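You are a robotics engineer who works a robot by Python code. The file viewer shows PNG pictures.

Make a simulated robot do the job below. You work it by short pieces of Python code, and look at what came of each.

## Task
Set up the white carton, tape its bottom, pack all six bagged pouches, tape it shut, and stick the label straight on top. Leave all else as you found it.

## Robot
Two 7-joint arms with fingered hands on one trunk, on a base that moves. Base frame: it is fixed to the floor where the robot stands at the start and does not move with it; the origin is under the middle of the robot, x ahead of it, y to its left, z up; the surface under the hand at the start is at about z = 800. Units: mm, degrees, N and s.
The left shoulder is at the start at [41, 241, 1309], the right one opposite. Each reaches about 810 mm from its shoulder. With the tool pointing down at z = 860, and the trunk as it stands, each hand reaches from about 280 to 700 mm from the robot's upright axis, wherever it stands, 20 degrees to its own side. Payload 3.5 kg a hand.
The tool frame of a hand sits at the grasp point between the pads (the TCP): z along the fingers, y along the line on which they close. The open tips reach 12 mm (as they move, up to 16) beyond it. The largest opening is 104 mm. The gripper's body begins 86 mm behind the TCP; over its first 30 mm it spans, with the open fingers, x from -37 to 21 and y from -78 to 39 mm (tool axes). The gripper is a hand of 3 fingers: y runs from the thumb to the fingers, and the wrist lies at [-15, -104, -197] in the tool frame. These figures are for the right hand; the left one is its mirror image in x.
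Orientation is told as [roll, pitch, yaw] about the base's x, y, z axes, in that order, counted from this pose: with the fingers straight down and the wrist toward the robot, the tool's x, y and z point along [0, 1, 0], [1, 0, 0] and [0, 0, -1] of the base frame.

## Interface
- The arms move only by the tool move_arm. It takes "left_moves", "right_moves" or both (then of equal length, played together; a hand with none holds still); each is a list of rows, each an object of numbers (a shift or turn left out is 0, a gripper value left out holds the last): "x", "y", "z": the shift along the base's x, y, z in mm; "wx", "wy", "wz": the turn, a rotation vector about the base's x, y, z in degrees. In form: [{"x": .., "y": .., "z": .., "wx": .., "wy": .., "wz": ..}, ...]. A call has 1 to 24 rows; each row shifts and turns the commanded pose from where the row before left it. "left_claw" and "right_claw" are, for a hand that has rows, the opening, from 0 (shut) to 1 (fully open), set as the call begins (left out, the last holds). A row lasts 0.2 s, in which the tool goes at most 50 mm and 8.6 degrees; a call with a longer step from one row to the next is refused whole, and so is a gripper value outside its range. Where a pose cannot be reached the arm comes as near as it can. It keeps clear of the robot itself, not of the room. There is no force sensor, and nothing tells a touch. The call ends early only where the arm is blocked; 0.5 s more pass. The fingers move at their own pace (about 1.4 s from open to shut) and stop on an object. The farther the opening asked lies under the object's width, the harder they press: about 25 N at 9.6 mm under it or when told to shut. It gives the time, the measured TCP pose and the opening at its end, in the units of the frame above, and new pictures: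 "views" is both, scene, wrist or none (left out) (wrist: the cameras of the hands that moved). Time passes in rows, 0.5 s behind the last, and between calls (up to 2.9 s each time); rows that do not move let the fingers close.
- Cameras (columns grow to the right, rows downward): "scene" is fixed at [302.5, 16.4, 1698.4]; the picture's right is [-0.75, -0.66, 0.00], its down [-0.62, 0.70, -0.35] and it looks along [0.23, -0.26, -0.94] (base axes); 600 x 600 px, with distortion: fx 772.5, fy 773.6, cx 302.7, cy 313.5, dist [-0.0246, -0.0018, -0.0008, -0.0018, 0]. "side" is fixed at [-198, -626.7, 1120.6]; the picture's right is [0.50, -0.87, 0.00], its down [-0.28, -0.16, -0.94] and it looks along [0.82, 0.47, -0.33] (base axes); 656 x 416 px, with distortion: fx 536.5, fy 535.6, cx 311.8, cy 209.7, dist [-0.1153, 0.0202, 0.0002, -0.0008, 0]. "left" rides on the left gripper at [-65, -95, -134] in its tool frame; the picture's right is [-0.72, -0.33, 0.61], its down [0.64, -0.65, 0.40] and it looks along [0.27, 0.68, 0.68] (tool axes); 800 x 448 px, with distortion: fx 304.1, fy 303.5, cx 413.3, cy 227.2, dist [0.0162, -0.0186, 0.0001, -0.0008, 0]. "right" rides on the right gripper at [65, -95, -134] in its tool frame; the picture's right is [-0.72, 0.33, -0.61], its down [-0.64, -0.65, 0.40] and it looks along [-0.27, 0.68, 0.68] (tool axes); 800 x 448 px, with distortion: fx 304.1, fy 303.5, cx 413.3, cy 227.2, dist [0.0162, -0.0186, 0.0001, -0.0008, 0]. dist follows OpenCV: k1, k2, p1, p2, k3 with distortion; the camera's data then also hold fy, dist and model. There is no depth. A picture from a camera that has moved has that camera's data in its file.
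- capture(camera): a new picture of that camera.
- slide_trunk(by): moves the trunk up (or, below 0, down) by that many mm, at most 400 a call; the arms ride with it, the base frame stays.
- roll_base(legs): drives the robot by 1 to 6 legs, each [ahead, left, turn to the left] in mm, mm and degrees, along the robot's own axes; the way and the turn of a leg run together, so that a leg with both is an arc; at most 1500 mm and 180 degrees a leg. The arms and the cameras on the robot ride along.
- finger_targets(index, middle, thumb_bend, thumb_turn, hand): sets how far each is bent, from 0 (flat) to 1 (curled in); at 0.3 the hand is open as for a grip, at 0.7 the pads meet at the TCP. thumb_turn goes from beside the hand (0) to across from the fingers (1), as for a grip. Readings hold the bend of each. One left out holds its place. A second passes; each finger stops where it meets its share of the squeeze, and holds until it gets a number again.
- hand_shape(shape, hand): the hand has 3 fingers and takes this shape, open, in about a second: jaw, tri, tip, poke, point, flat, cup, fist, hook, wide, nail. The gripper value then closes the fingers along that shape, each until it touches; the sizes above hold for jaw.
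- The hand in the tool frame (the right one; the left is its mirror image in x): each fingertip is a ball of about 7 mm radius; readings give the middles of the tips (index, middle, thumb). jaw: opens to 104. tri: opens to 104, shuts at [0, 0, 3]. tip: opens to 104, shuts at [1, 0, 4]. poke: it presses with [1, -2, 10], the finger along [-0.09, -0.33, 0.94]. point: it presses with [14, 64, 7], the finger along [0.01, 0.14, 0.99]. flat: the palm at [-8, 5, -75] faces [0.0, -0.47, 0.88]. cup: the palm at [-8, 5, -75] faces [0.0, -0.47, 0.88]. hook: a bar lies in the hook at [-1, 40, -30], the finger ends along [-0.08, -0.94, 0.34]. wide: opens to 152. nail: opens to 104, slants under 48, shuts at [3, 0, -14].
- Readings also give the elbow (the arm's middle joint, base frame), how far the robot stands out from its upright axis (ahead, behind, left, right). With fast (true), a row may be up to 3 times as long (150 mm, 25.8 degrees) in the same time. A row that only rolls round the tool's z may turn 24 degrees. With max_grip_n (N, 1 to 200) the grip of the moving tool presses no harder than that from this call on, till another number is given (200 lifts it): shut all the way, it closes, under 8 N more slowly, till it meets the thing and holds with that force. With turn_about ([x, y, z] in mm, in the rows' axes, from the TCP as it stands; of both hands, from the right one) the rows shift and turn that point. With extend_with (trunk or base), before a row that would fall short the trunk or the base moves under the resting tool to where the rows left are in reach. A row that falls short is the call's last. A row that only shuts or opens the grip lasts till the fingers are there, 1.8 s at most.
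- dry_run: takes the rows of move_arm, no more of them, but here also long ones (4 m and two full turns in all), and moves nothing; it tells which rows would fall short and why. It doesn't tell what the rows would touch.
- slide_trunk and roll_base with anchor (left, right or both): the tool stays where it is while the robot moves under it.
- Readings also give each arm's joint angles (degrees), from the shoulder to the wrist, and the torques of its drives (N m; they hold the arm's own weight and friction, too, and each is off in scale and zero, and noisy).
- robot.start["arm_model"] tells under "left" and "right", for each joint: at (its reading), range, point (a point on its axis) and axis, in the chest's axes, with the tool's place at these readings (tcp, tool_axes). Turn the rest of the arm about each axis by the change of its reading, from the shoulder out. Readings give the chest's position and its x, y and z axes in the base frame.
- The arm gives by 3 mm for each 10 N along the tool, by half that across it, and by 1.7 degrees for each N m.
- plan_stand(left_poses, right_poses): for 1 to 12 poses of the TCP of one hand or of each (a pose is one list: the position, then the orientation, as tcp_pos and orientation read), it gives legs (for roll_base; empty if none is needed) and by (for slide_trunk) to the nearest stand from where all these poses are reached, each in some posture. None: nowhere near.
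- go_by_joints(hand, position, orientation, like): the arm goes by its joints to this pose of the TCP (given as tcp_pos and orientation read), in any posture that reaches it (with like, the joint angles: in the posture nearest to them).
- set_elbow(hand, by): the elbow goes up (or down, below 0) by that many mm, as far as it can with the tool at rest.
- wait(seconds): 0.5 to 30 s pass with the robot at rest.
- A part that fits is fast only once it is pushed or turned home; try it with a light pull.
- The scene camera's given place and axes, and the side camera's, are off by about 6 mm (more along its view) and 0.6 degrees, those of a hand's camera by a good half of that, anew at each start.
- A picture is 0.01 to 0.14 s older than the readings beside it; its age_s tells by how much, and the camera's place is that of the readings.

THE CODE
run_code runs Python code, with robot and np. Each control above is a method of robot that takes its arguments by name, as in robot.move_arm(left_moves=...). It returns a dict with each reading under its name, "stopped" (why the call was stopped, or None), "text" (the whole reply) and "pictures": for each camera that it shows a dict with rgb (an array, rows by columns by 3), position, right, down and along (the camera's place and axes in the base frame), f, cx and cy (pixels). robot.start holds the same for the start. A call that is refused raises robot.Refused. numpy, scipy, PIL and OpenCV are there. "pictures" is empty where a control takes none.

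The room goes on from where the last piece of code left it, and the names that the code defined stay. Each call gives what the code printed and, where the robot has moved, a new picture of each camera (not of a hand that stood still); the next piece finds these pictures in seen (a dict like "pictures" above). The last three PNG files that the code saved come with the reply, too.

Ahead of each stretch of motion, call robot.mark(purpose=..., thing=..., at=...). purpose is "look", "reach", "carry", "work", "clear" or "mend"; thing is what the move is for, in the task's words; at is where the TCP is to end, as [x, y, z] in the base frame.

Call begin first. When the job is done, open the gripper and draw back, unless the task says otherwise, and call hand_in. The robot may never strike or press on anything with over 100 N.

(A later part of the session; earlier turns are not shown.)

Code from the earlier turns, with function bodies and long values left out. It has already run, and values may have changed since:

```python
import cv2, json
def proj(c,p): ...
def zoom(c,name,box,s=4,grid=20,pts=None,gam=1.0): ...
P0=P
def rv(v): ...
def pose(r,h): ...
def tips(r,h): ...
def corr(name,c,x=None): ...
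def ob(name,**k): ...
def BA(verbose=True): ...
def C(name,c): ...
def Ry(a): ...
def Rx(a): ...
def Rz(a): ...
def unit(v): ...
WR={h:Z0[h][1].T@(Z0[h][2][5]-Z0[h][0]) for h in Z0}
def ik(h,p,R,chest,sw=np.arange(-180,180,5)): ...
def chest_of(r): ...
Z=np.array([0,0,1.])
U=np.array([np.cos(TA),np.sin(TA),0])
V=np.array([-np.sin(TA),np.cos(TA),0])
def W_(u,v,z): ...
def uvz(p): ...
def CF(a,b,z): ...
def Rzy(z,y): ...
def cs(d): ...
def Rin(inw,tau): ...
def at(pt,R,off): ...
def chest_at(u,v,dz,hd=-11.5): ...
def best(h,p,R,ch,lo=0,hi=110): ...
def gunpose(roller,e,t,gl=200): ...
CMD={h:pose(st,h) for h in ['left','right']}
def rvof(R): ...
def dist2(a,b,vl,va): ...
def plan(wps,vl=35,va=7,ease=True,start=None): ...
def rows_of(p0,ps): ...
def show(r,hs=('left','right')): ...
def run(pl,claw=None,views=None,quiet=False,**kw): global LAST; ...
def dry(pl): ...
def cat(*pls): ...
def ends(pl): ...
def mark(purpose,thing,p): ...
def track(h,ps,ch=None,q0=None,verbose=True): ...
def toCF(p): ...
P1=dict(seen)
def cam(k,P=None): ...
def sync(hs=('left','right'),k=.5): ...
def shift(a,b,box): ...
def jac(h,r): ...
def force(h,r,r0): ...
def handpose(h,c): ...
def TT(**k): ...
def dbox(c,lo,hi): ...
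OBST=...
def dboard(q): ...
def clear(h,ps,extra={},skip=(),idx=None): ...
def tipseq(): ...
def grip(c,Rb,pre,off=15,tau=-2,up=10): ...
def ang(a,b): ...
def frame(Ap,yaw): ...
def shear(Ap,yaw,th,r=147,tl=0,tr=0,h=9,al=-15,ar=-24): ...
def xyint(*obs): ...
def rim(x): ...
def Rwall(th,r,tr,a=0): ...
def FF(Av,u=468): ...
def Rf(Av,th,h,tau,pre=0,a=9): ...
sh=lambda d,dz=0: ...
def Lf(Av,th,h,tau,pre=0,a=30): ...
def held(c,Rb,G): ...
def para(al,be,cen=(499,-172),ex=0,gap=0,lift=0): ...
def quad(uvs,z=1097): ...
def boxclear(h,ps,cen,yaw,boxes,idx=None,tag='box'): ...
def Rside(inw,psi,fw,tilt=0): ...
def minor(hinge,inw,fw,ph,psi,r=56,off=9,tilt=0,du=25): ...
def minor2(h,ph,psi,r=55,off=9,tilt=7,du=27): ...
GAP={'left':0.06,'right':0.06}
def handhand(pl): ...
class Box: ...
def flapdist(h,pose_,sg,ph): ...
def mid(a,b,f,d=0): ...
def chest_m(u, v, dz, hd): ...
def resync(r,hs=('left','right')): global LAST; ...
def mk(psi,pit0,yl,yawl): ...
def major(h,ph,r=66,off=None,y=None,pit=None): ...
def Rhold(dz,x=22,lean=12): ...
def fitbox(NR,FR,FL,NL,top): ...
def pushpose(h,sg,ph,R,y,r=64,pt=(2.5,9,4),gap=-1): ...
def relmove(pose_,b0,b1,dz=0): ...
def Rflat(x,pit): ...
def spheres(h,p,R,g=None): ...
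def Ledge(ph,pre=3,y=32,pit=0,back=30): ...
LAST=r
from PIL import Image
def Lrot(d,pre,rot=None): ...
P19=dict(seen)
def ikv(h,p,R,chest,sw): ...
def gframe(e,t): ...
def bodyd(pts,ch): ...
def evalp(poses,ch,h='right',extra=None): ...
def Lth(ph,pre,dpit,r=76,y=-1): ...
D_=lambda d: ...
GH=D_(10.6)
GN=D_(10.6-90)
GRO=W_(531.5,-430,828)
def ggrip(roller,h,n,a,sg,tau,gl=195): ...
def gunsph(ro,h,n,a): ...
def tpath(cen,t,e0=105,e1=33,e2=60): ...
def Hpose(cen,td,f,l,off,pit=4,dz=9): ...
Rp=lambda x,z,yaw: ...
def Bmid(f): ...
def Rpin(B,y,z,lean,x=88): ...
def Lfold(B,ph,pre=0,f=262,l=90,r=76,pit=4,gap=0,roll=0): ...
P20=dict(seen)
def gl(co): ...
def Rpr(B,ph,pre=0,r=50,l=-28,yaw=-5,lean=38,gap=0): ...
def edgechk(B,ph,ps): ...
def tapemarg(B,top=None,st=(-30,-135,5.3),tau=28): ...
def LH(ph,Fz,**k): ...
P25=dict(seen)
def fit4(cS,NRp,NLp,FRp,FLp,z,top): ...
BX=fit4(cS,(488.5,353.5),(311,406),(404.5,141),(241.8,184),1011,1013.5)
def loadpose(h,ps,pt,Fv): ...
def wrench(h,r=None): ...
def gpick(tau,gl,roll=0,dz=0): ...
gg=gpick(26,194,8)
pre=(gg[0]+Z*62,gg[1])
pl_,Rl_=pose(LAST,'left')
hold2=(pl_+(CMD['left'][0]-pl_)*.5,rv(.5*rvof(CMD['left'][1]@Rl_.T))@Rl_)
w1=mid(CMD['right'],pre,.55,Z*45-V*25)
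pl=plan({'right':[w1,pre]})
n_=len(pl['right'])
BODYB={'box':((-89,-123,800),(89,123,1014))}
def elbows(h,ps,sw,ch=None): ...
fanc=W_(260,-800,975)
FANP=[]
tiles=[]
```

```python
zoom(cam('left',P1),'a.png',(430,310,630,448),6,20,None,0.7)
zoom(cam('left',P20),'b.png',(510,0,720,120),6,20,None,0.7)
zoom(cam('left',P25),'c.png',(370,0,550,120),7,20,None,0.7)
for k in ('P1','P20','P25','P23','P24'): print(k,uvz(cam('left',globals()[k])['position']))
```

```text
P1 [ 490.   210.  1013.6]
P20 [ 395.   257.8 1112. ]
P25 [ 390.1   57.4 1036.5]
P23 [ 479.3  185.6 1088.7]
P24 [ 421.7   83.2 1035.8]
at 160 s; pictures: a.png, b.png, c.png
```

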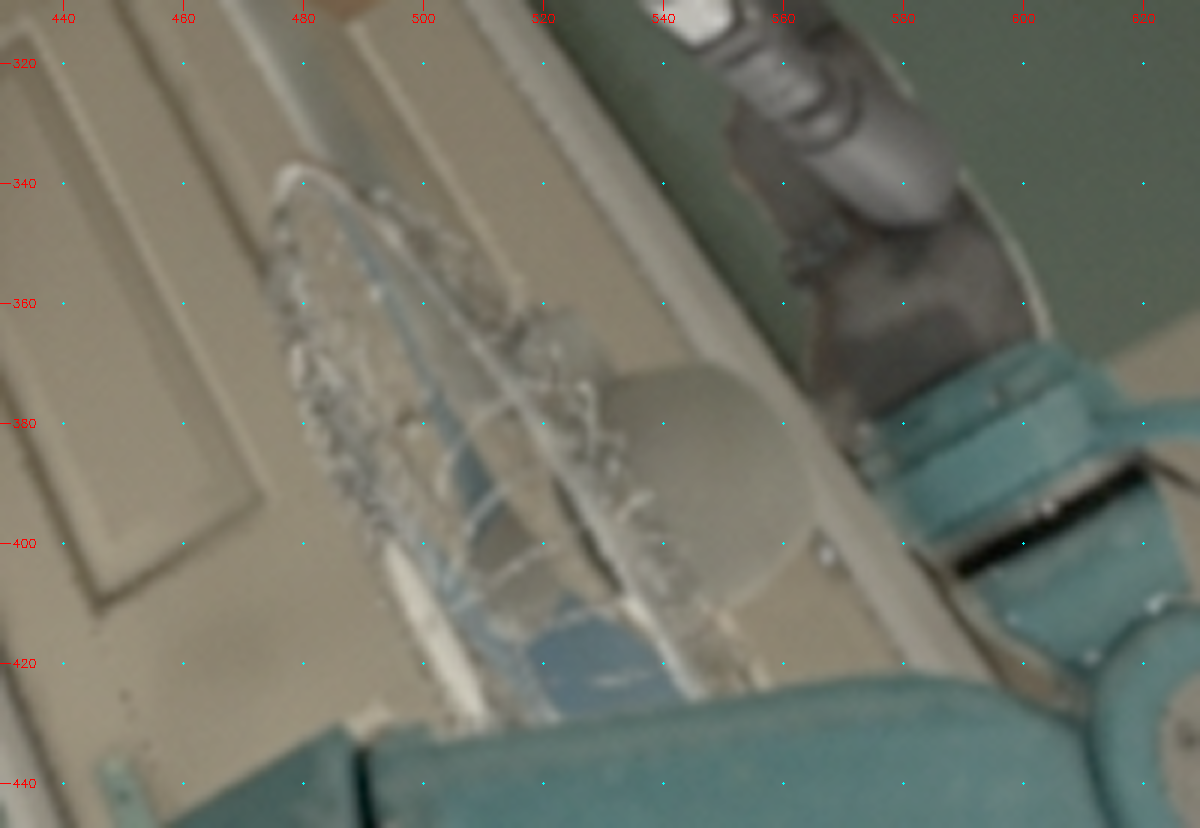

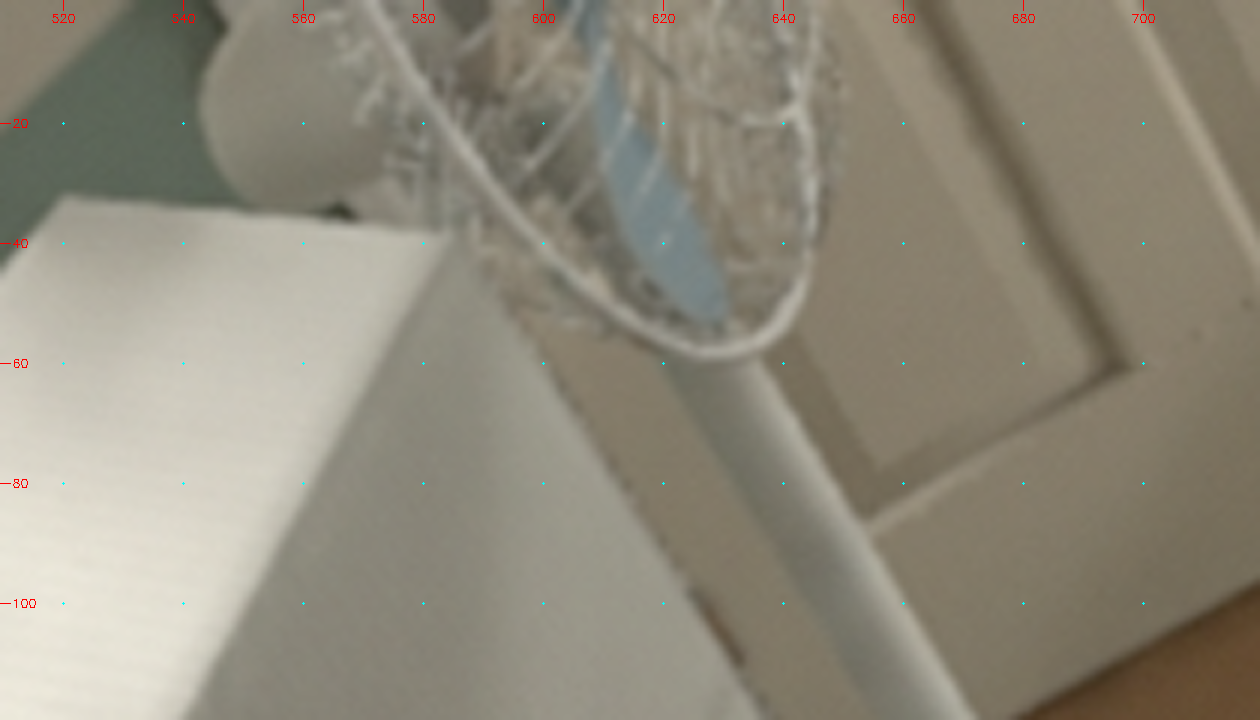

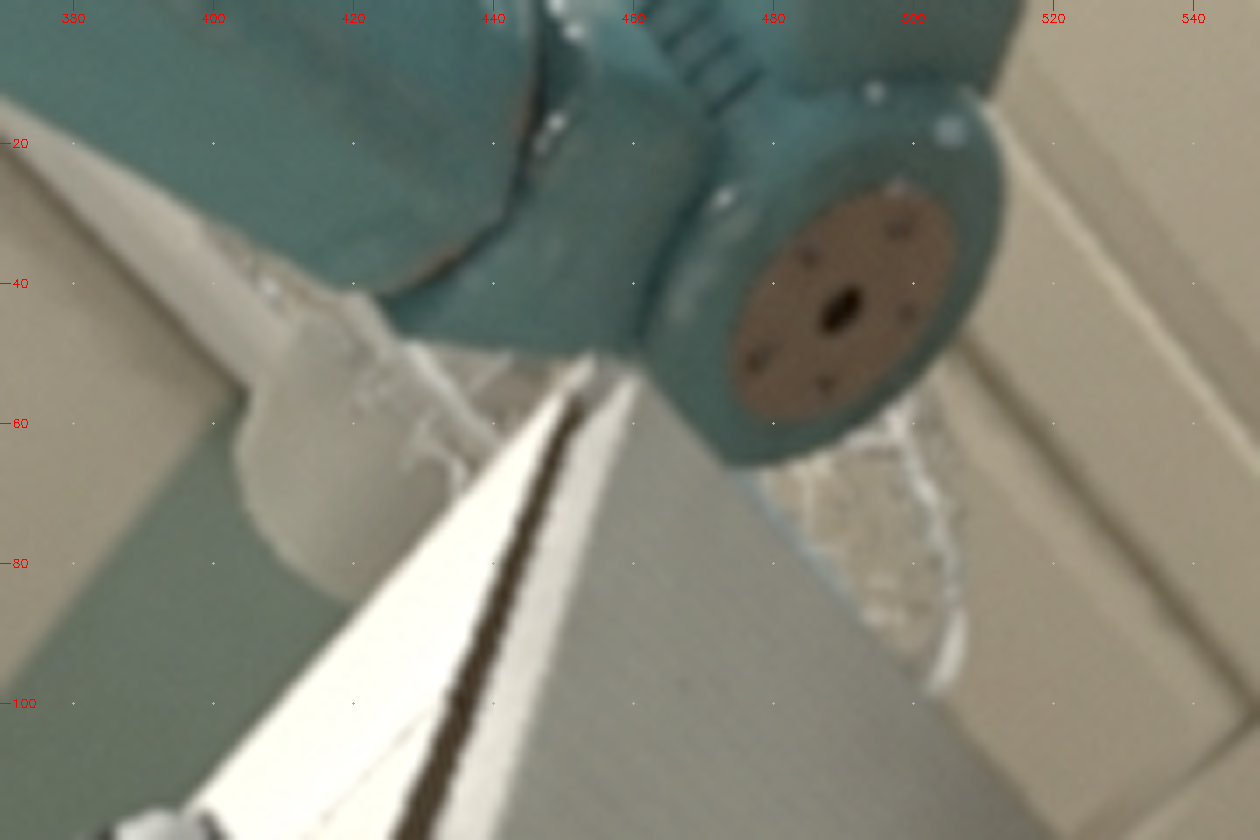

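```python
from scipy.optimize import least_squares
obs_=[(cam('left',P1),[(478,338),(486,341),(500,356),(516,376),(530,402),(544,425)]),(cam('left',P20),[(571,0),(585,22),(600,42),(615,54),(628,58),(640,53),(644,40),(643,20),(646,0)]),(cam('left',P25),[(428,49),(440,62),(503,98),(506,88),(503,72),(498,60)])]
th_=np.radians(np.arange(0,360,1.))
def rim(x):
    n_=D_(x[4])*cs(x[5])[0]+Z*cs(x[5])[1];e1=unit(np.cross(Z,n_));e2=np.cross(n_,e1);return W_(*x[:3])+x[3]*(np.cos(th_)[:,None]*e1+np.sin(th_)[:,None]*e2),n_
def res_(x):
    P_,_=rim(x);o=[]
    for c,pp in obs_:
        q=np.array(proj(c,P_))
        for p in pp: o.append(np.linalg.norm(q-p,axis=1).min())
    # the pole stands at uv (294,-826): the head turns about it
    d=W_(294,-826,0)-W_(x[0],x[1],0);o.append(.2*(d@np.cross(Z,D_(x[4]))));return o
best_=min((least_squares(res_,[230,-800,980,200,yw_,0],diff_step=1e-2,x_scale=[10,10,10,10,3,3]) for yw_ in (140,155,170)),key=lambda s:s.cost)
print(best_.x.round(1),np.round(best_.fun,1));RIM,nf=rim(best_.x);q=uvz(RIM);print(q[q[:,1].argmax()],np.linalg.norm(RIM-np.array(LAST['right_elbow']),axis=1).min())
zoom(cam('left',P20),'b.png',(510,0,720,120),6,20,RIM[::6],0.7)
```

```text
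[ 253.6 -801.9  974.4  182.6  151.8   -2. ] [2.1 1.1 2.4 1.1 1.9 1.1 2.7 0.5 0.6 0.9 0.6 0.7 1.  3.2 2.9 1.4 0.8 1.1 0.2 1.7 2.7 0.4]
[ 339.8 -640.9  977.6] 116.88129179296526
at 160 s; pictures: b.png
```

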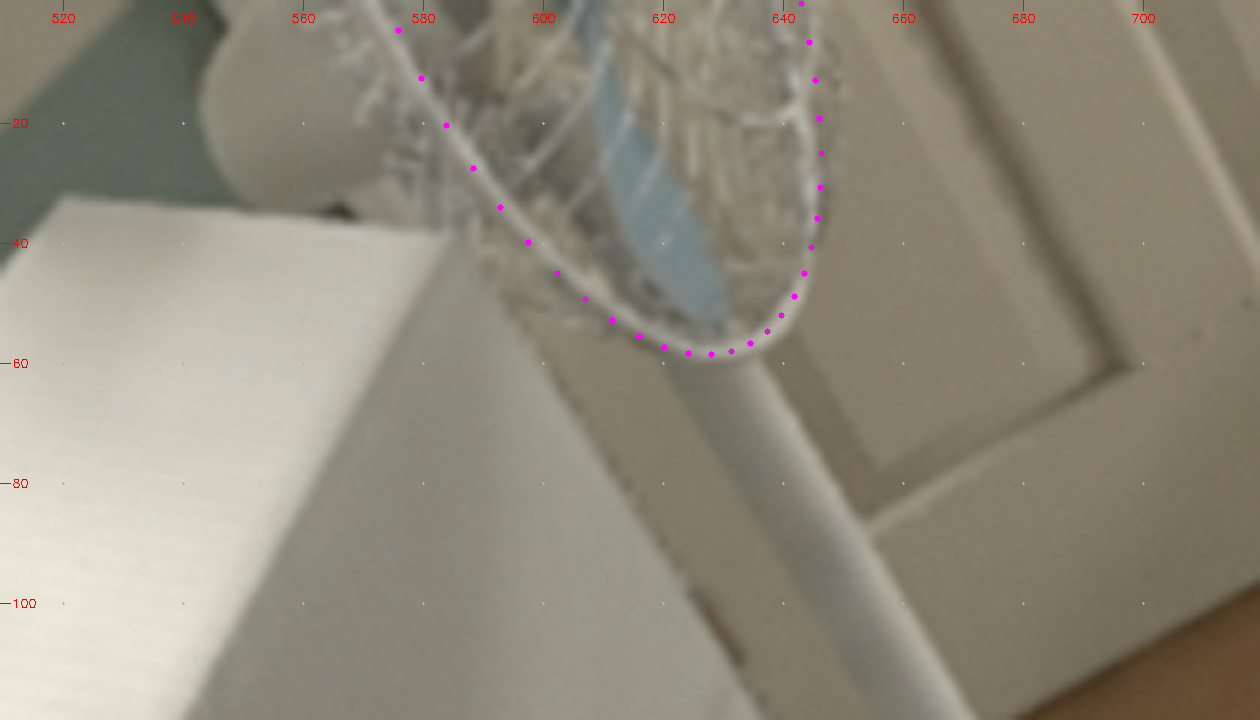

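```python
from scipy.spatial import cKDTree
fx_=best_.x;e1=unit(np.cross(Z,nf));e2=np.cross(nf,e1)
FANPTS=np.array([W_(*fx_[:3])+190*np.cos(b)*(np.cos(a)*e1+np.sin(a)*e2)+60*np.sin(b)*nf for a in np.radians(np.arange(0,360,5)) for b in np.radians(np.arange(-90,91,8))])
FT=cKDTree(FANPTS);dfan=lambda P_:FT.query(P_)[0]
OBST['fan']=((150,-1000,780),(370,-640,1170))
print(dfan(np.array(LAST['right_elbow'])))
mark('reach','handle of the tape gun',gg[0])
r=run(pl,claw={'right':.42},max_grip_n=200);print(wrench('left'),uvz(np.array(r['right_elbow'])),r['left_joint torques'],r['right_joint torques']);RFREE=r
cR=corr('right',robot.capture(camera='right')['pictures']['right'])
hp=[GRO+GH*h_+GN*n_+Z*z_ for h_ in (167,230,292.6) for n_ in (25,45) for z_ in (-15,15)]
zoom(cR,'a.png',(200,150,600,448),3.2,20,hp+[GRO+GH*104+GN*60+Z*29],0.8)
```

```text
99.27520718803675
right uvz [ 728.6 -426.5  893. ] xyz [ 628.9 -563.2  893. ] err [-0.1  2.7 -0.5] [-0.1 -0.2 -0.1] gap 43.1 q [69, 12, -13, 56, -11, -88, 93]
left uvz [459.6 -71.7 956.9] xyz [ 436.1 -161.9  956.9] err [-0.3 -1.5  7.4] [-1.9  0.3  0.5] gap 96.1 q [82, 38, -68, 99, 113, -52, -49]
(array([ -1.3, -18. ,  30.6]), array([-1.1,  0.2,  0.3])) [ 351.5 -402.6  994.4] [6.35, 2.48, 1.01, -0.18, -1.99, -2.54, -0.38] [15.01, 1.82, 0.47, 4.79, -0.56, 0.31, 0.07]
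at 164 s; pictures: scene, right, left, side, a.png
```

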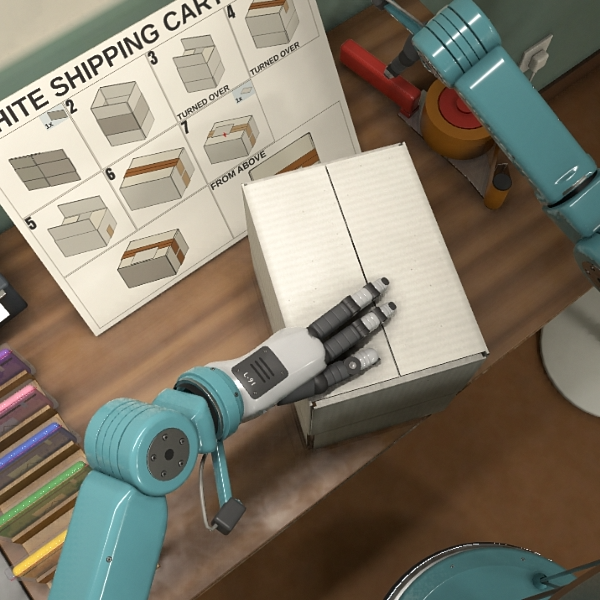

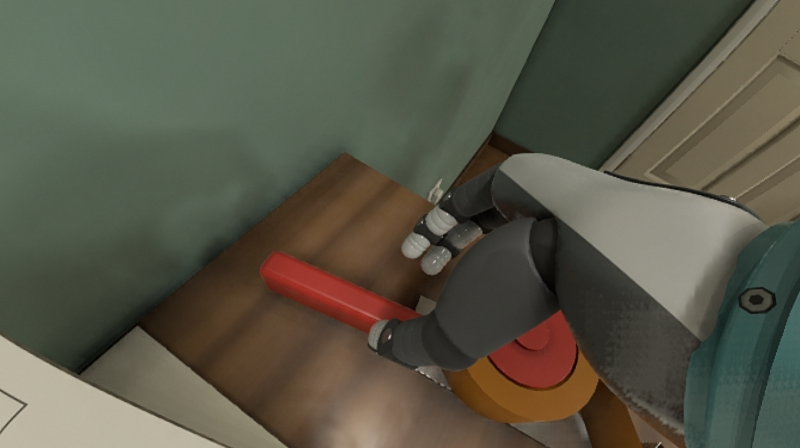

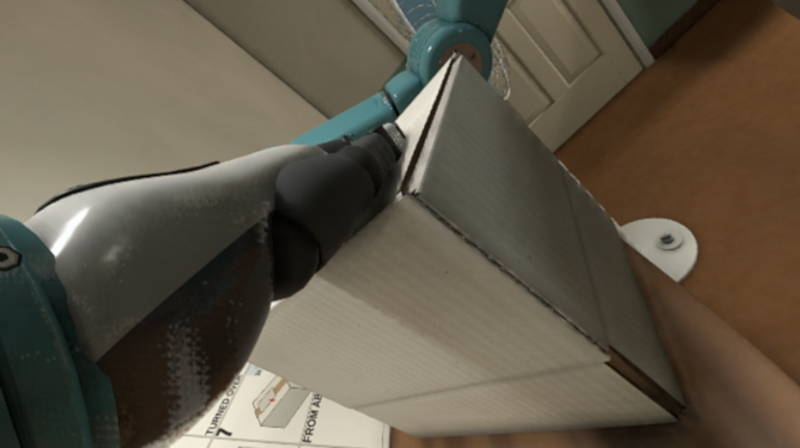

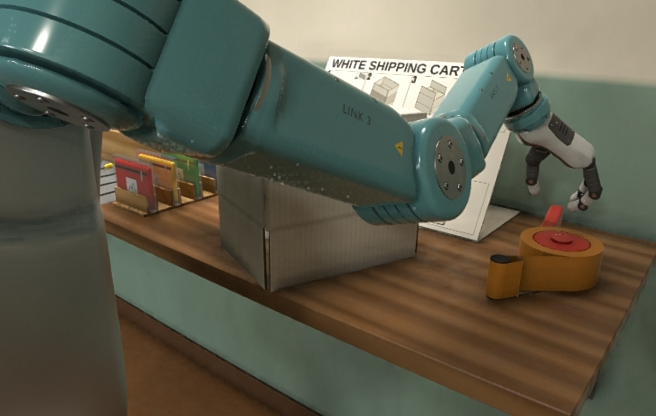

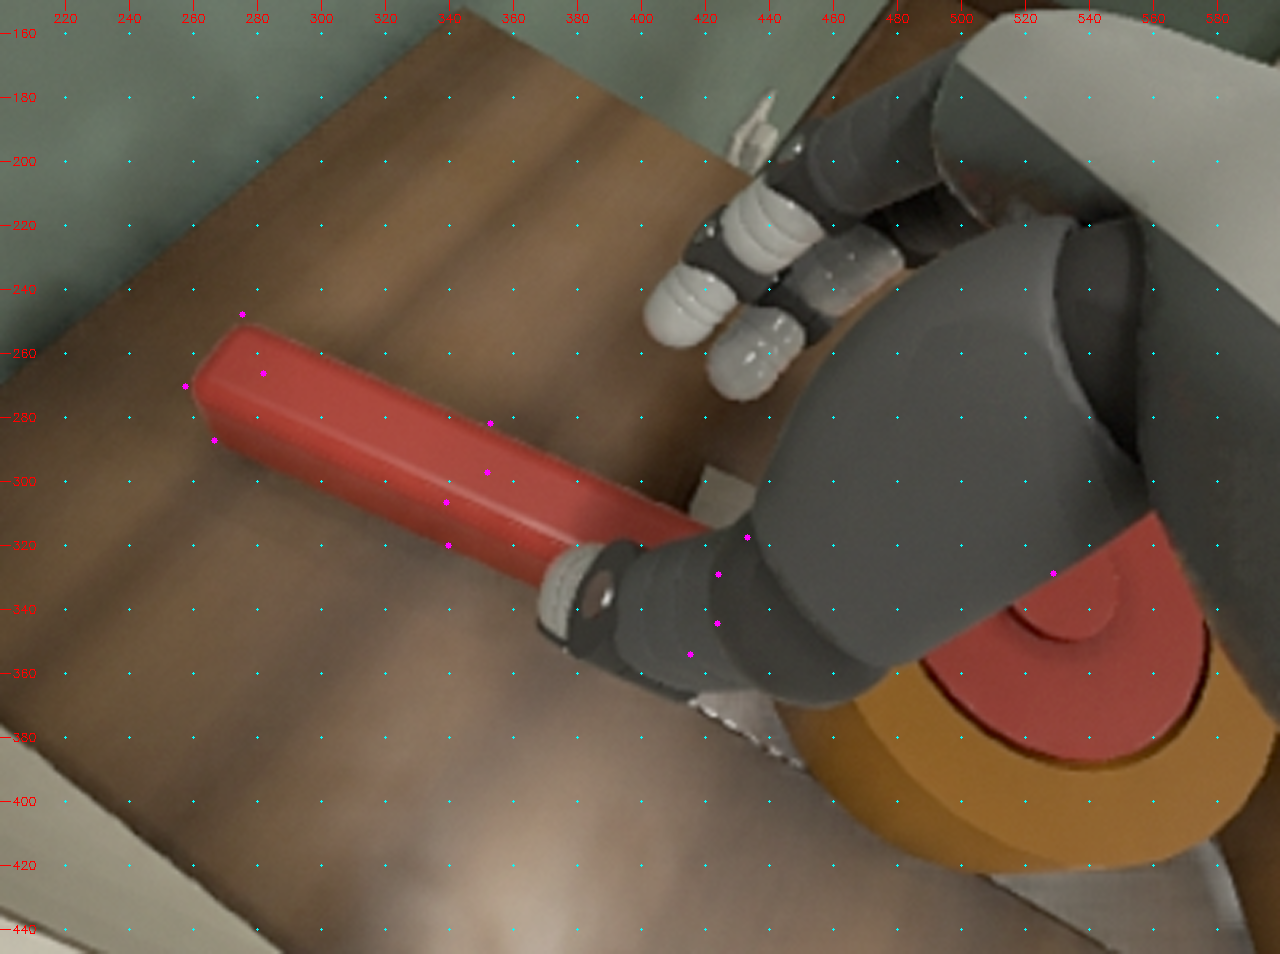

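```python
P26=dict(seen);P26['right']=robot.capture(camera='right')['pictures']['right']
gg=gpick(26,193,8);gg=(gg[0]+GN*.5-V*1,gg[1])
pl=plan({'right':[gg]},vl=22);track('right',pl['right'])
mark('reach','handle of the tape gun',gg[0])
r=run(pl);print(uvz(np.array(r['right_elbow'])))
gl_=lambda p:np.array([(p-GRO)@GH,(p-GRO)@GN,(p-GRO)@Z])
print([gl_(t).round(1) for t in tips(r,'right')]);RF0=r
r=run({'right':[gg]},claw={'right':0})
print([gl_(t).round(1) for t in tips(r,'right')],r['right_fingertips'],r['right_bend'])
```

```text
right [(15, 28, 1), (15, 30, 2), (15, 33, 2), (15, 34, 1)] [ 65.  11. -11.  51. -12. -80.  96.]
right uvz [ 727.8 -429.9  830.3] xyz [ 627.5 -566.4  830.3] err [-0.3  0.9 -1.2] [-0.1 -0.2  0.2] gap 43.1 q [65, 12, -12, 52, -12, -80, 96]
[ 337.6 -398.3  971.9]
[array([200.2,  64. ,  -2.2]), array([184.3,  63.6, -10.4]), array([193.8,   5.2,   4.2])]
right uvz [ 727.6 -430.2  829.8] xyz [ 627.2 -566.6  829.8] err [-0.6  0.7 -1.7] [-0.2 -0.1 -0.1] gap 15.4 q [65, 12, -12, 52, -12, -80, 97]
[array([201.5,  47.9,  -0.3]), array([184.8,  49. ,  -6.5]), array([195.1,  17.4,   1.8])] [[7.7, 11.8, 4.3], [-9.9, 13.8, 2.4], [1.0, -18.7, 3.3]] [0.66, 0.65, 0.61, 1.0]
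at 167 s; pictures: scene, right, left, side
```

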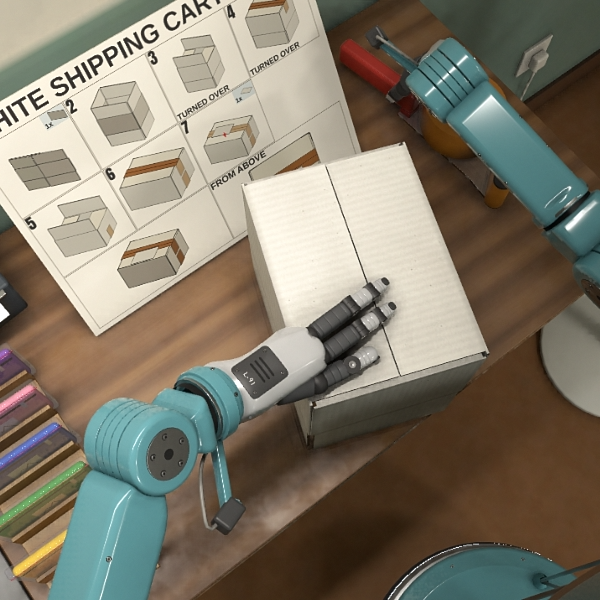

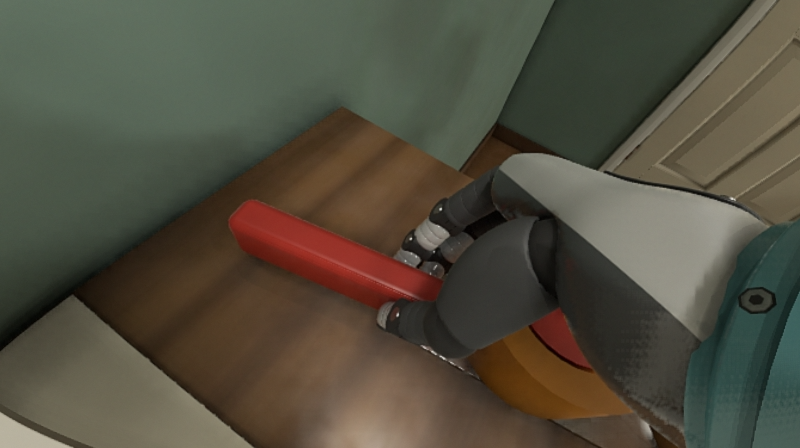

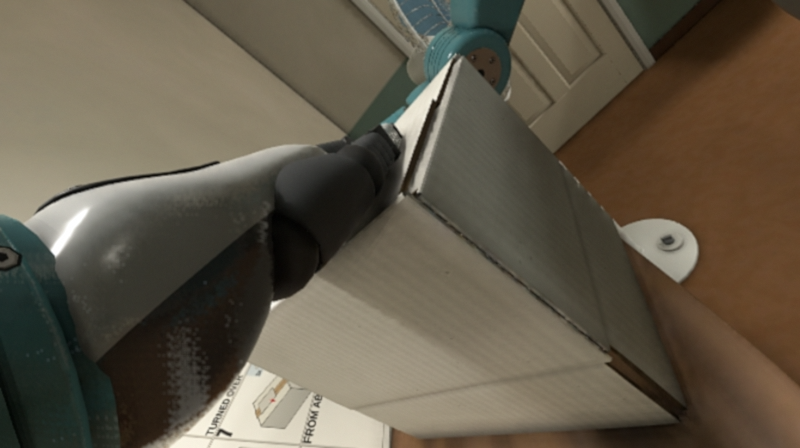

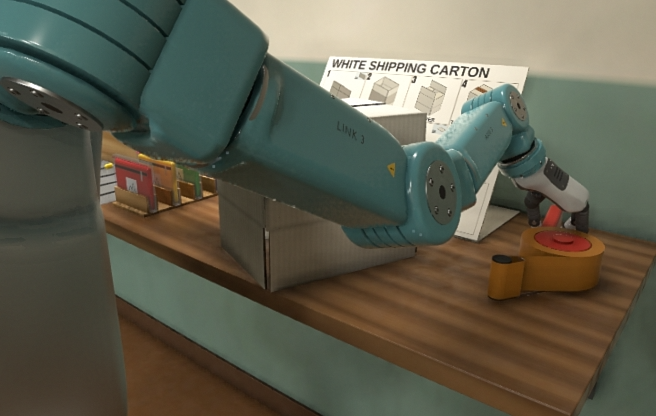

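```python
P27=dict(seen);print(LAST['left_fingertips'],[BX.loc(t).round(1) for t in tips(LAST,'left')],LAST['left_bend'])
GRO0=GRO-GN*1.5;Rg0=np.array([GH,GN,Z]).T;GGRASP=CMD['right'];GMEAS=pose(LAST,'right')
GM=Rg0.T@GMEAS[1];Gm=Rg0.T@(GMEAS[0]-GRO0);print(Gm)
def G2H(ro,Rg): return ro+Rg@Gm,Rg@GM
def H2G(p,R): Rg=R@GM.T;return p-Rg@Gm,Rg
def Gt(ro,e,t): return ro,np.array(gframe(e,t)).T
piv=GRO0-GH*12-Z*26
def Gpiv(b,d=np.zeros(3),yaw=0):
    Rr_=rv(Z*yaw)@rv(GN*b);return piv+Rr_@(GRO0-piv)+d,Rr_@Rg0
Gs=[Gpiv(6,Z*1),Gpiv(16,Z*1.5),Gpiv(30,Z*1.5),Gpiv(44,Z*2),Gpiv(58,Z*12+U*12,4),Gpiv(74,Z*30+U*45+V*15,12),Gpiv(88,Z*45+U*85+V*40,24)]
wr=[G2H(*g) for g in Gs];pl=plan({'right':wr},vl=30,va=6.5);print(len(pl['right']))
GAP['right']=.2
boxclear('right',pl['right'],BX.P(0,0,0),BX.yaw,BODYB);clear('right',pl['right'],skip=('gun',));o,q=track('right',pl['right']);print(elbows('right',pl['right'][::3],20));print([uvz(p+R@WR['right']).round().tolist() for p,R in wr])
def gunclear(ps,B,hgt=213):
    o=[]
    for p,R in ps:
        ro,Rg=H2G(p,R);c2,r2=gunsph(ro,*Rg.T);o.append((round((dbox(B.loc(c2),(-89,-122,-hgt),(89,122,0))-r2).min()),round((dboard(uvz(c2))-r2).min())))
    print('gun box/board',o)
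gunclear(pl['right'],BX);r=dry(pl)
```

```text
[[-11.9, 94.9, -25.8], [11.5, 106.5, -19.3], [-34.4, 57.4, -48.0]] [array([-8.1, 54.6,  3.8]), array([-11.2,  27.8,   4.4]), array([22.7, 92.5,  7.4])] [0.0, 0.0, 0.71, 0.0]
[192.7  37.7   1.8]
16
right box {'box': (30, 0, 16)}
right clear {'table': (22, 0, 1)}
right [(15, 34, 6), (15, 33, 11), (15, 34, 9), (15, 35, 8), (15, 38, 7), (15, 40, 6), (15, 35, 6), (15, 30, 4), (15, 26, 5), (15, 24, 6), (15, 23, 7), (15, 24, 7), (15, 26, 8), (15, 29, 7), (20, 32, 9), (20, 35, 6)] [ 18.  23.   8. 109.   9.  -8. 120.]
[([332, -411, 964], 164), ([284, -441, 915], 134), ([226, -462, 878], 113), ([171, -476, 858], 99), ([145, -481, 853], 94), ([150, -485, 856], 90)]
[[592.0, -374.0, 1024.0], [553.0, -381.0, 1035.0], [497.0, -391.0, 1038.0], [441.0, -402.0, 1028.0], [401.0, -420.0, 1014.0], [387.0, -443.0, 991.0], [410.0, -473.0, 959.0]]
gun box/board [(137, 77), (136, 74), (135, 71), (135, 67), (135, 70), (135, 81), (135, 100), (137, 121), (137, 144), (136, 163), (133, 162), (127, 152), (118, 140), (110, 128), (102, 115), (98, 109)]
every row is in reach
right fingertips at the last pose, as now bent (base frame): [[516.0, -556.0, 1061.0], [523.0, -555.0, 1044.0], [502.0, -529.0, 1054.0]]
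at 167 s; pictures: scene, side
```

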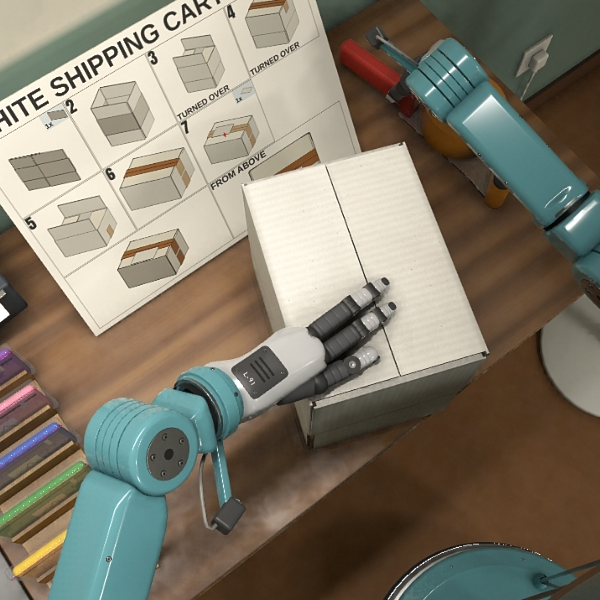

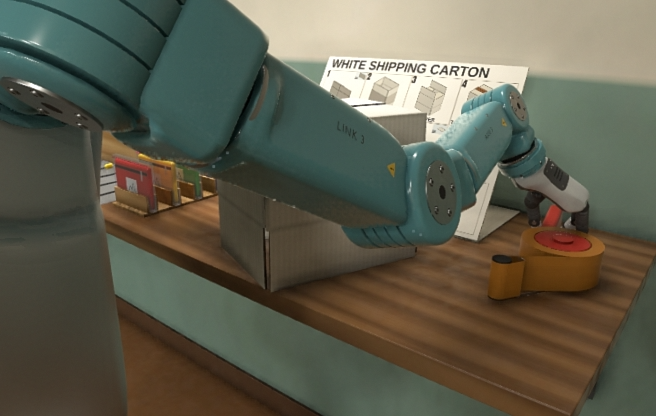

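```python
mark('carry','tape gun',pl['right'][-1][0])
r=run(pl);print(r['right_fingertips'],uvz(np.array(r['right_elbow'])),wrench('right'),r['right_joint torques'])
def gunpts(ro,Rg):
    L=[(0,0,25),(0,0,-25),(104,60,29),(11.6,25.6,25),(11.6,25.6,-25)]+[(h_,n_,z_) for h_ in (167,292.6) for n_ in (25,45) for z_ in (-15,15)]
    return np.array([ro+Rg@np.array(p,float) for p in L])
Gn=H2G(*pose(r,'right'))
C={k:corr(k,robot.capture(camera=k)['pictures'][k]) for k in ('scene','side','right')}
zoom(C['scene'],'a.png',(330,0,600,260),4,20,gunpts(*Gn),0.8);zoom(C['side'],'b.png',(400,0,656,320),3.5,20,gunpts(*Gn),0.8);zoom(C['right'],'c.png',(150,100,800,448),2,40,gunpts(*Gn),0.8)
```

```text
right uvz [ 608.2 -433.5 1051.6] xyz [ 509.6 -546.1 1051.6] err [-0.6  0.1 -0.9] [-0.1 -0.2  0.1] gap 14.7 q [18, 24, 8, 108, 2, -8, 128]
[[3.3, 11.4, 4.3], [-10.2, 13.3, 3.0], [-2.9, -17.6, 1.8]] [ 149.7 -487.1  858.6] (array([-2. ,  2. , -5.1]), array([-0. , -0.1,  0.1])) [10.04, 5.73, 2.86, 6.16, -0.08, 1.6, 0.13]
at 171 s; pictures: scene, right, left, side, a.png, b.png, c.png
```

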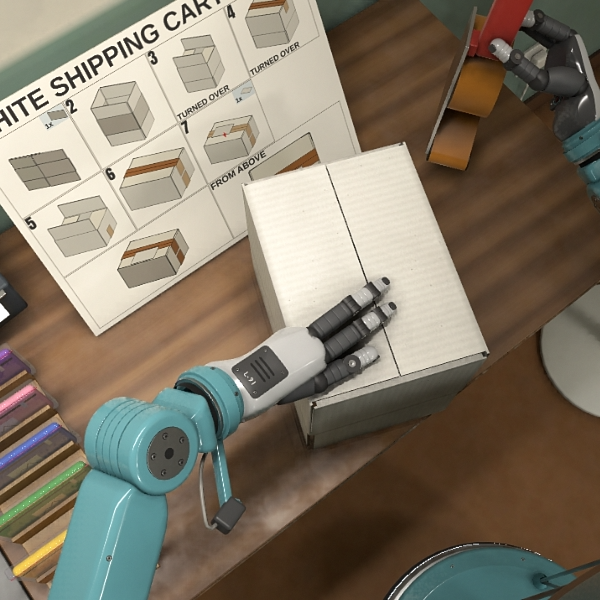

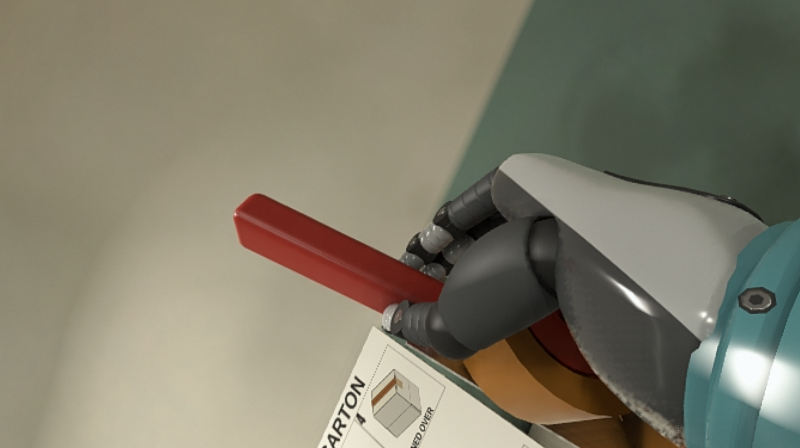

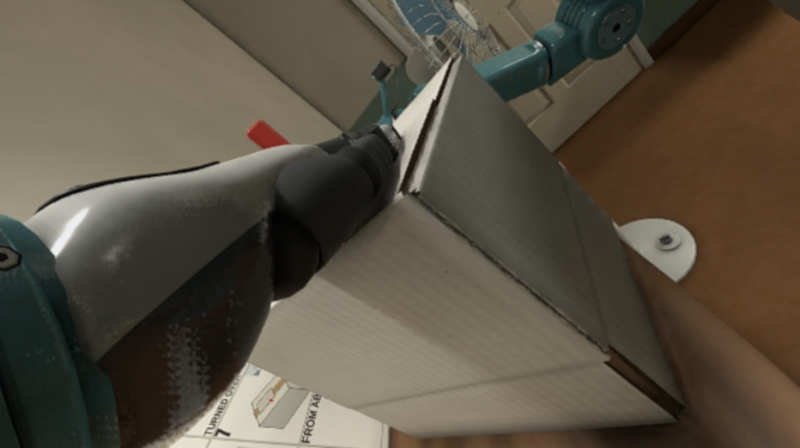

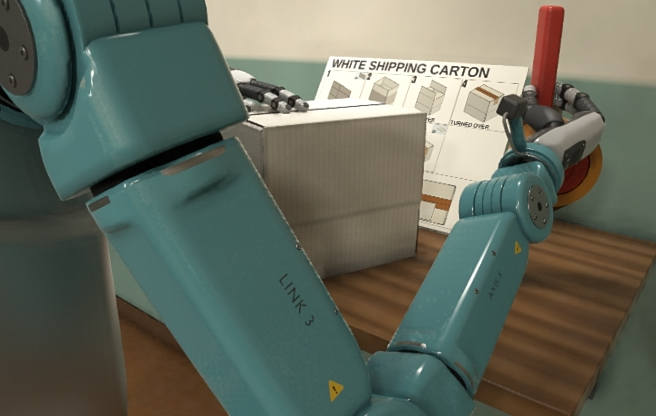

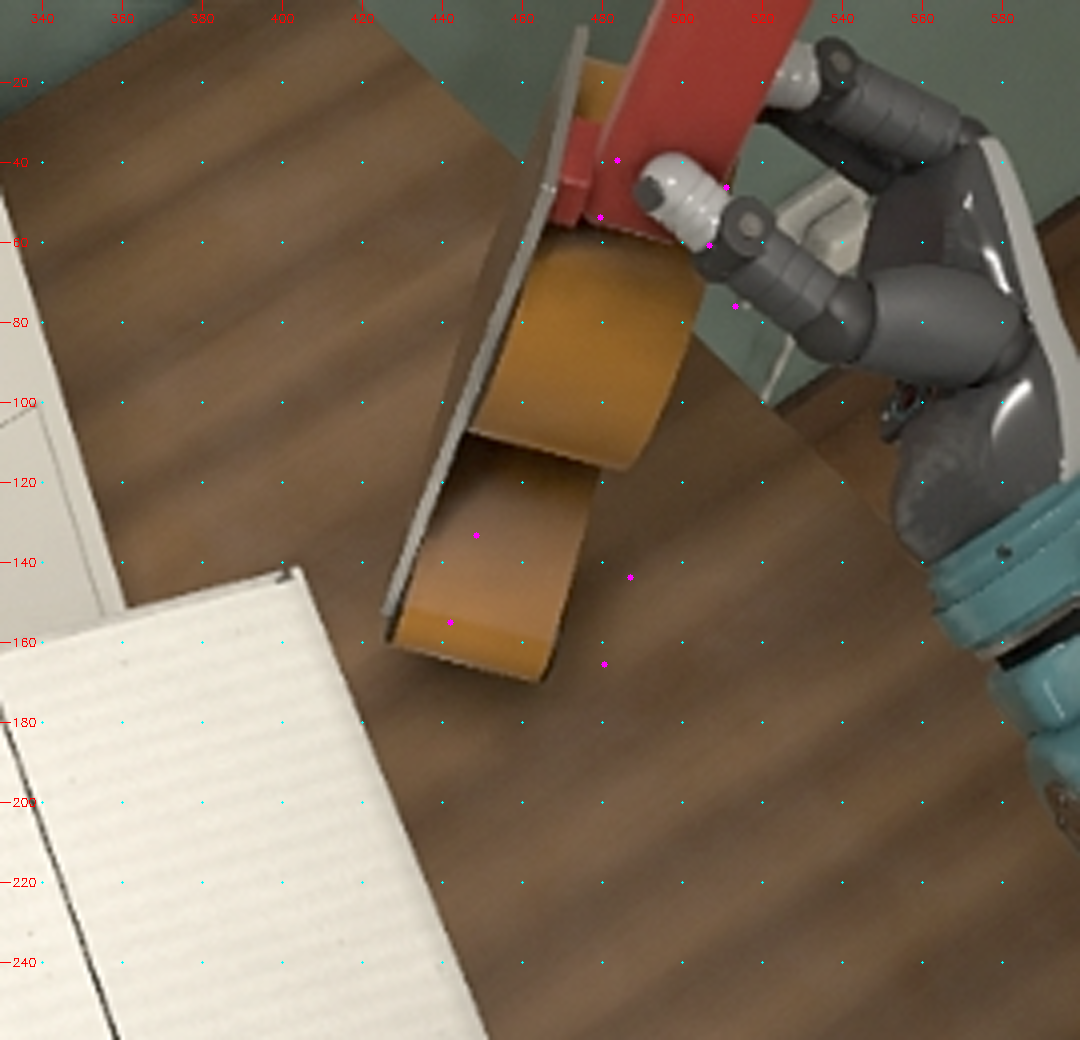

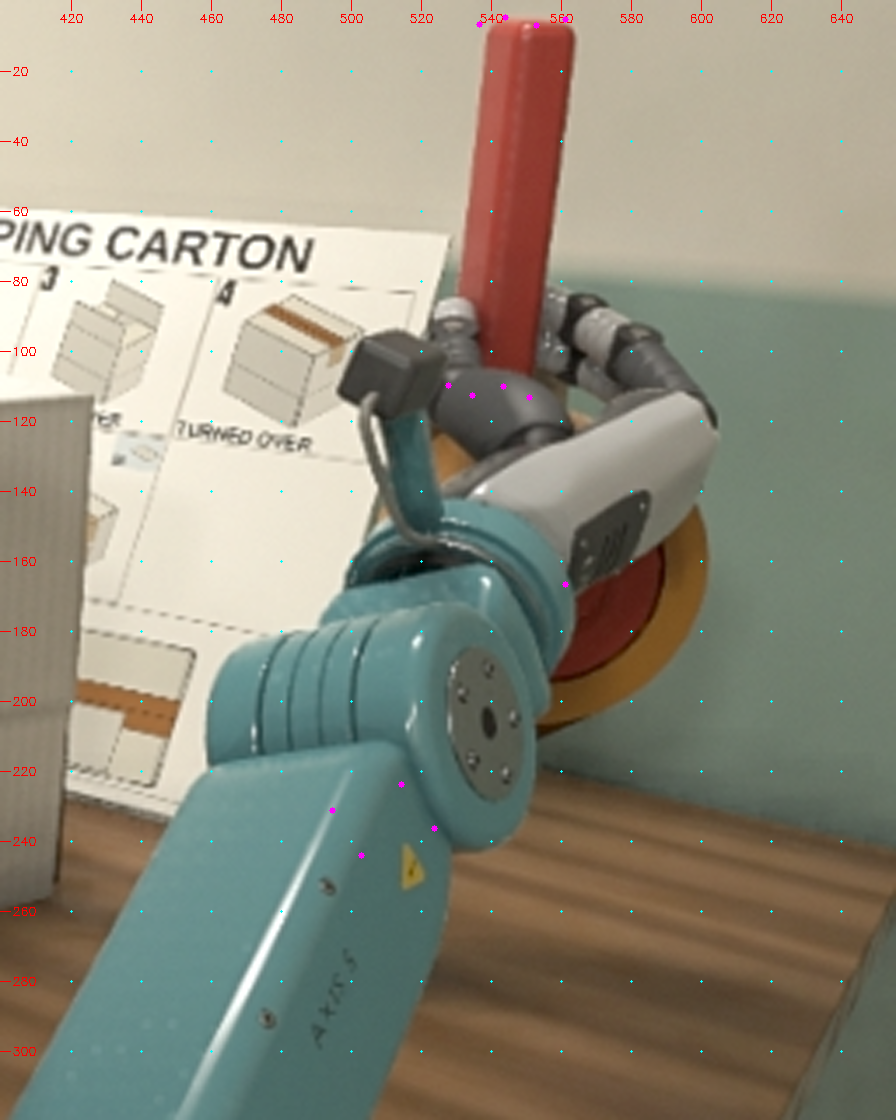

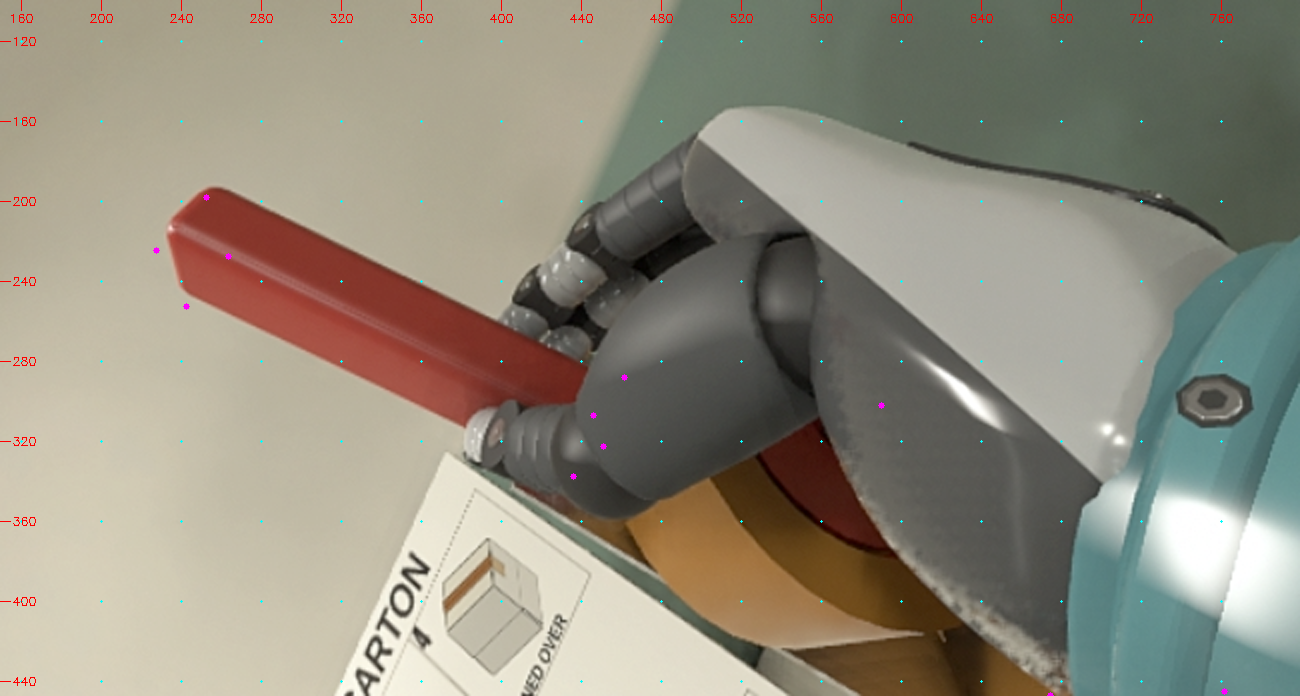

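```python
def rbox(lo,hi,r):
    d=np.array([[cs(a)[0]*cs(b)[0],cs(a)[1]*cs(b)[0],cs(b)[1]] for a in range(0,360,30) for b in range(-90,91,30)])
    return np.array([np.where(v>=0,np.array(hi)-r,np.array(lo)+r)+r*v for v in d]+[np.where(v>1e-6,np.array(hi)-r,np.array(lo)+r)+r*v for v in d])
def cyl(c,r,a0,a1): return np.array([[c[0]+r*cs(t)[0],c[1]+r*cs(t)[1],a] for t in range(0,360,8) for a in (a0,a1)])
GP={'hx':292.6,'n0':25.5,'n1':44.3,'a':15.,'rr':54.,'hh':104.,'hn':60.}
def gparts(g=None):
    g=g or GP
    return {'handle':rbox((167,g['n0'],-g['a']),(g['hx'],g['n1'],g['a']),3.5),'roll':cyl((g['hh'],g['hn']),g['rr'],-23,25),'roller':cyl((0,0),12,-24,25),'hub':cyl((g['hh'],g['hn']),36.5,24,26)}
def projv(c,P_):
    Rm=np.array([c['right'],c['down'],c['along']]);q=(P_-c['position'])@Rm.T;x=q[:,0]/q[:,2];y=q[:,1]/q[:,2];k1,k2,p1,p2,k3=c['dist'];r2=x*x+y*y;f=1+k1*r2+k2*r2*r2
    return np.stack([c['f']*(x*f+2*p1*x*y+p2*(r2+2*x*x))+c['cx'],c.get('fy',c['f'])*(y*f+p1*(r2+2*y*y)+2*p2*x*y)+c['cy']],-1)
print(np.abs(projv(C['right'],gunpts(*Gn)[5:])-np.array(proj(C['right'],gunpts(*Gn)[5:]))).max())
def hulld(pts2,q):
    H_=cv2.convexHull(pts2.astype(np.float32))[:,0].astype(float)
    idx=[np.argmin(((pts2-h_)**2).sum(1)) for h_ in H_];H_=pts2[idx];A=H_;B=np.roll(H_,-1,0);d=B-A;L2=(d*d).sum(1)+1e-12
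    t=(((q[:,None]-A)*d).sum(-1)/L2).clip(0,1);D2=np.linalg.norm(q[:,None]-(A+t[...,None]*d),axis=-1).min(1)
    cr=d[:,0]*(q[:,None,1]-A[:,1])-d[:,1]*(q[:,None,0]-A[:,0]);ins=(cr>=0).all(1)|(cr<=0).all(1);return np.where(ins,-D2,D2)
def gmove(G0,x):
    ro,Rg=G0;pc=ro+Rg@np.array([193,35,0.]);Rr_=rv(Rg@x[3:6]);return pc+Rr_@(ro-pc)+Rg@x[:3],Rr_@Rg
def gres(G,obs,g=None):
    ro,Rg=G;PT=gparts(g);o=[]
    for c,part,q in obs:
        q=np.array(q,float)
        if isinstance(part,str): d=hulld(projv(c,ro+PT[part]@Rg.T),q);o+=list(d*min(1,(6/len(q))**.5))
        else: o+=list((projv(c,(ro+Rg@np.array(part,float))[None])[0]-q))
    return o
def gfit(G0,obs,pri=(.5,.7,.5,.03,.03,.03)):
    s=least_squares(lambda x:gres(gmove(G0,x),obs)+list(x*np.array(pri)),np.zeros(6),diff_step=None,x_scale=1,loss='soft_l1',jac='3-point')
    print('shift',s.x.round(1),'rms',np.sqrt(np.mean(s.fun**2)).round(2));return gmove(G0,s.x)
def redmask(c):
    a=c['rgb'].astype(float);return (a[...,0]>1.9*a[...,1])&(a[...,0]>55)&(a[...,1]<1.35*a[...,2]+6)
def contour(m,box):
    mm=cv2.resize(cv2.GaussianBlur(m.astype(np.float32),(0,0),.7),None,fx=2,fy=2,interpolation=cv2.INTER_LINEAR)>.5
    cs2,_=cv2.findContours(mm.astype(np.uint8),cv2.RETR_EXTERNAL,cv2.CHAIN_APPROX_NONE);best=None
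    for c in cs2:
        q=(c[:,0]+.5)/2-.5;q=q[(q[:,0]>box[0])&(q[:,0]<box[2])&(q[:,1]>box[1])&(q[:,1]<box[3])]
        if best is None or len(q)>len(best): best=q
    return best[::max(1,len(best)//40)]
def overlay(c,name,box,s,G,gam=.8,extra=None):
    zoom(c,name,box,s,20 if s>2.5 else 40,extra,gam);a=np.array(Image.open(name))
    for k,P_ in gparts().items():
        W3=G[0]+P_@G[1].T
        if ((W3-c['position'])@c['along']).min()<20: continue
        q=(projv(c,W3)-box[:2]+.5)*s;cv2.polylines(a,[cv2.convexHull(q.astype(np.int32))],True,(0,255,0),1)
    Image.fromarray(a).save(name)
c26=cam('right',P26);c27=cam('right',P27)
zoom(c27,'c.png',(440,290,680,448),5,20,None,.7)
G0=(GRO,Rg0);ob26=[(c26,'handle',contour(redmask(c26),(200,200,365,340))),(cam('scene',P0),'handle',contour(redmask(cam('scene',P0)),(330,20,398,120))),(cam('side',P19),'handle',contour(redmask(cam('side',P19)),(530,195,575,224)))]
print([np.round(np.mean(gres(G0,[o])),2) for o in ob26]);gfit(G0,ob26)
overlay(c26,'a.png',(240,230,640,448),3,G0);overlay(cam('scene',P0),'b.png',(320,10,560,230),4.5,G0)
```

```text
5.684341886080802e-14
[np.float64(0.72), np.float64(0.47), np.float64(-0.12)]
shift [ 0.4 -1.3  0.7  7.2  0.5  0.1] rms 0.36
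at 171 s; pictures: c.png, a.png, b.png
```

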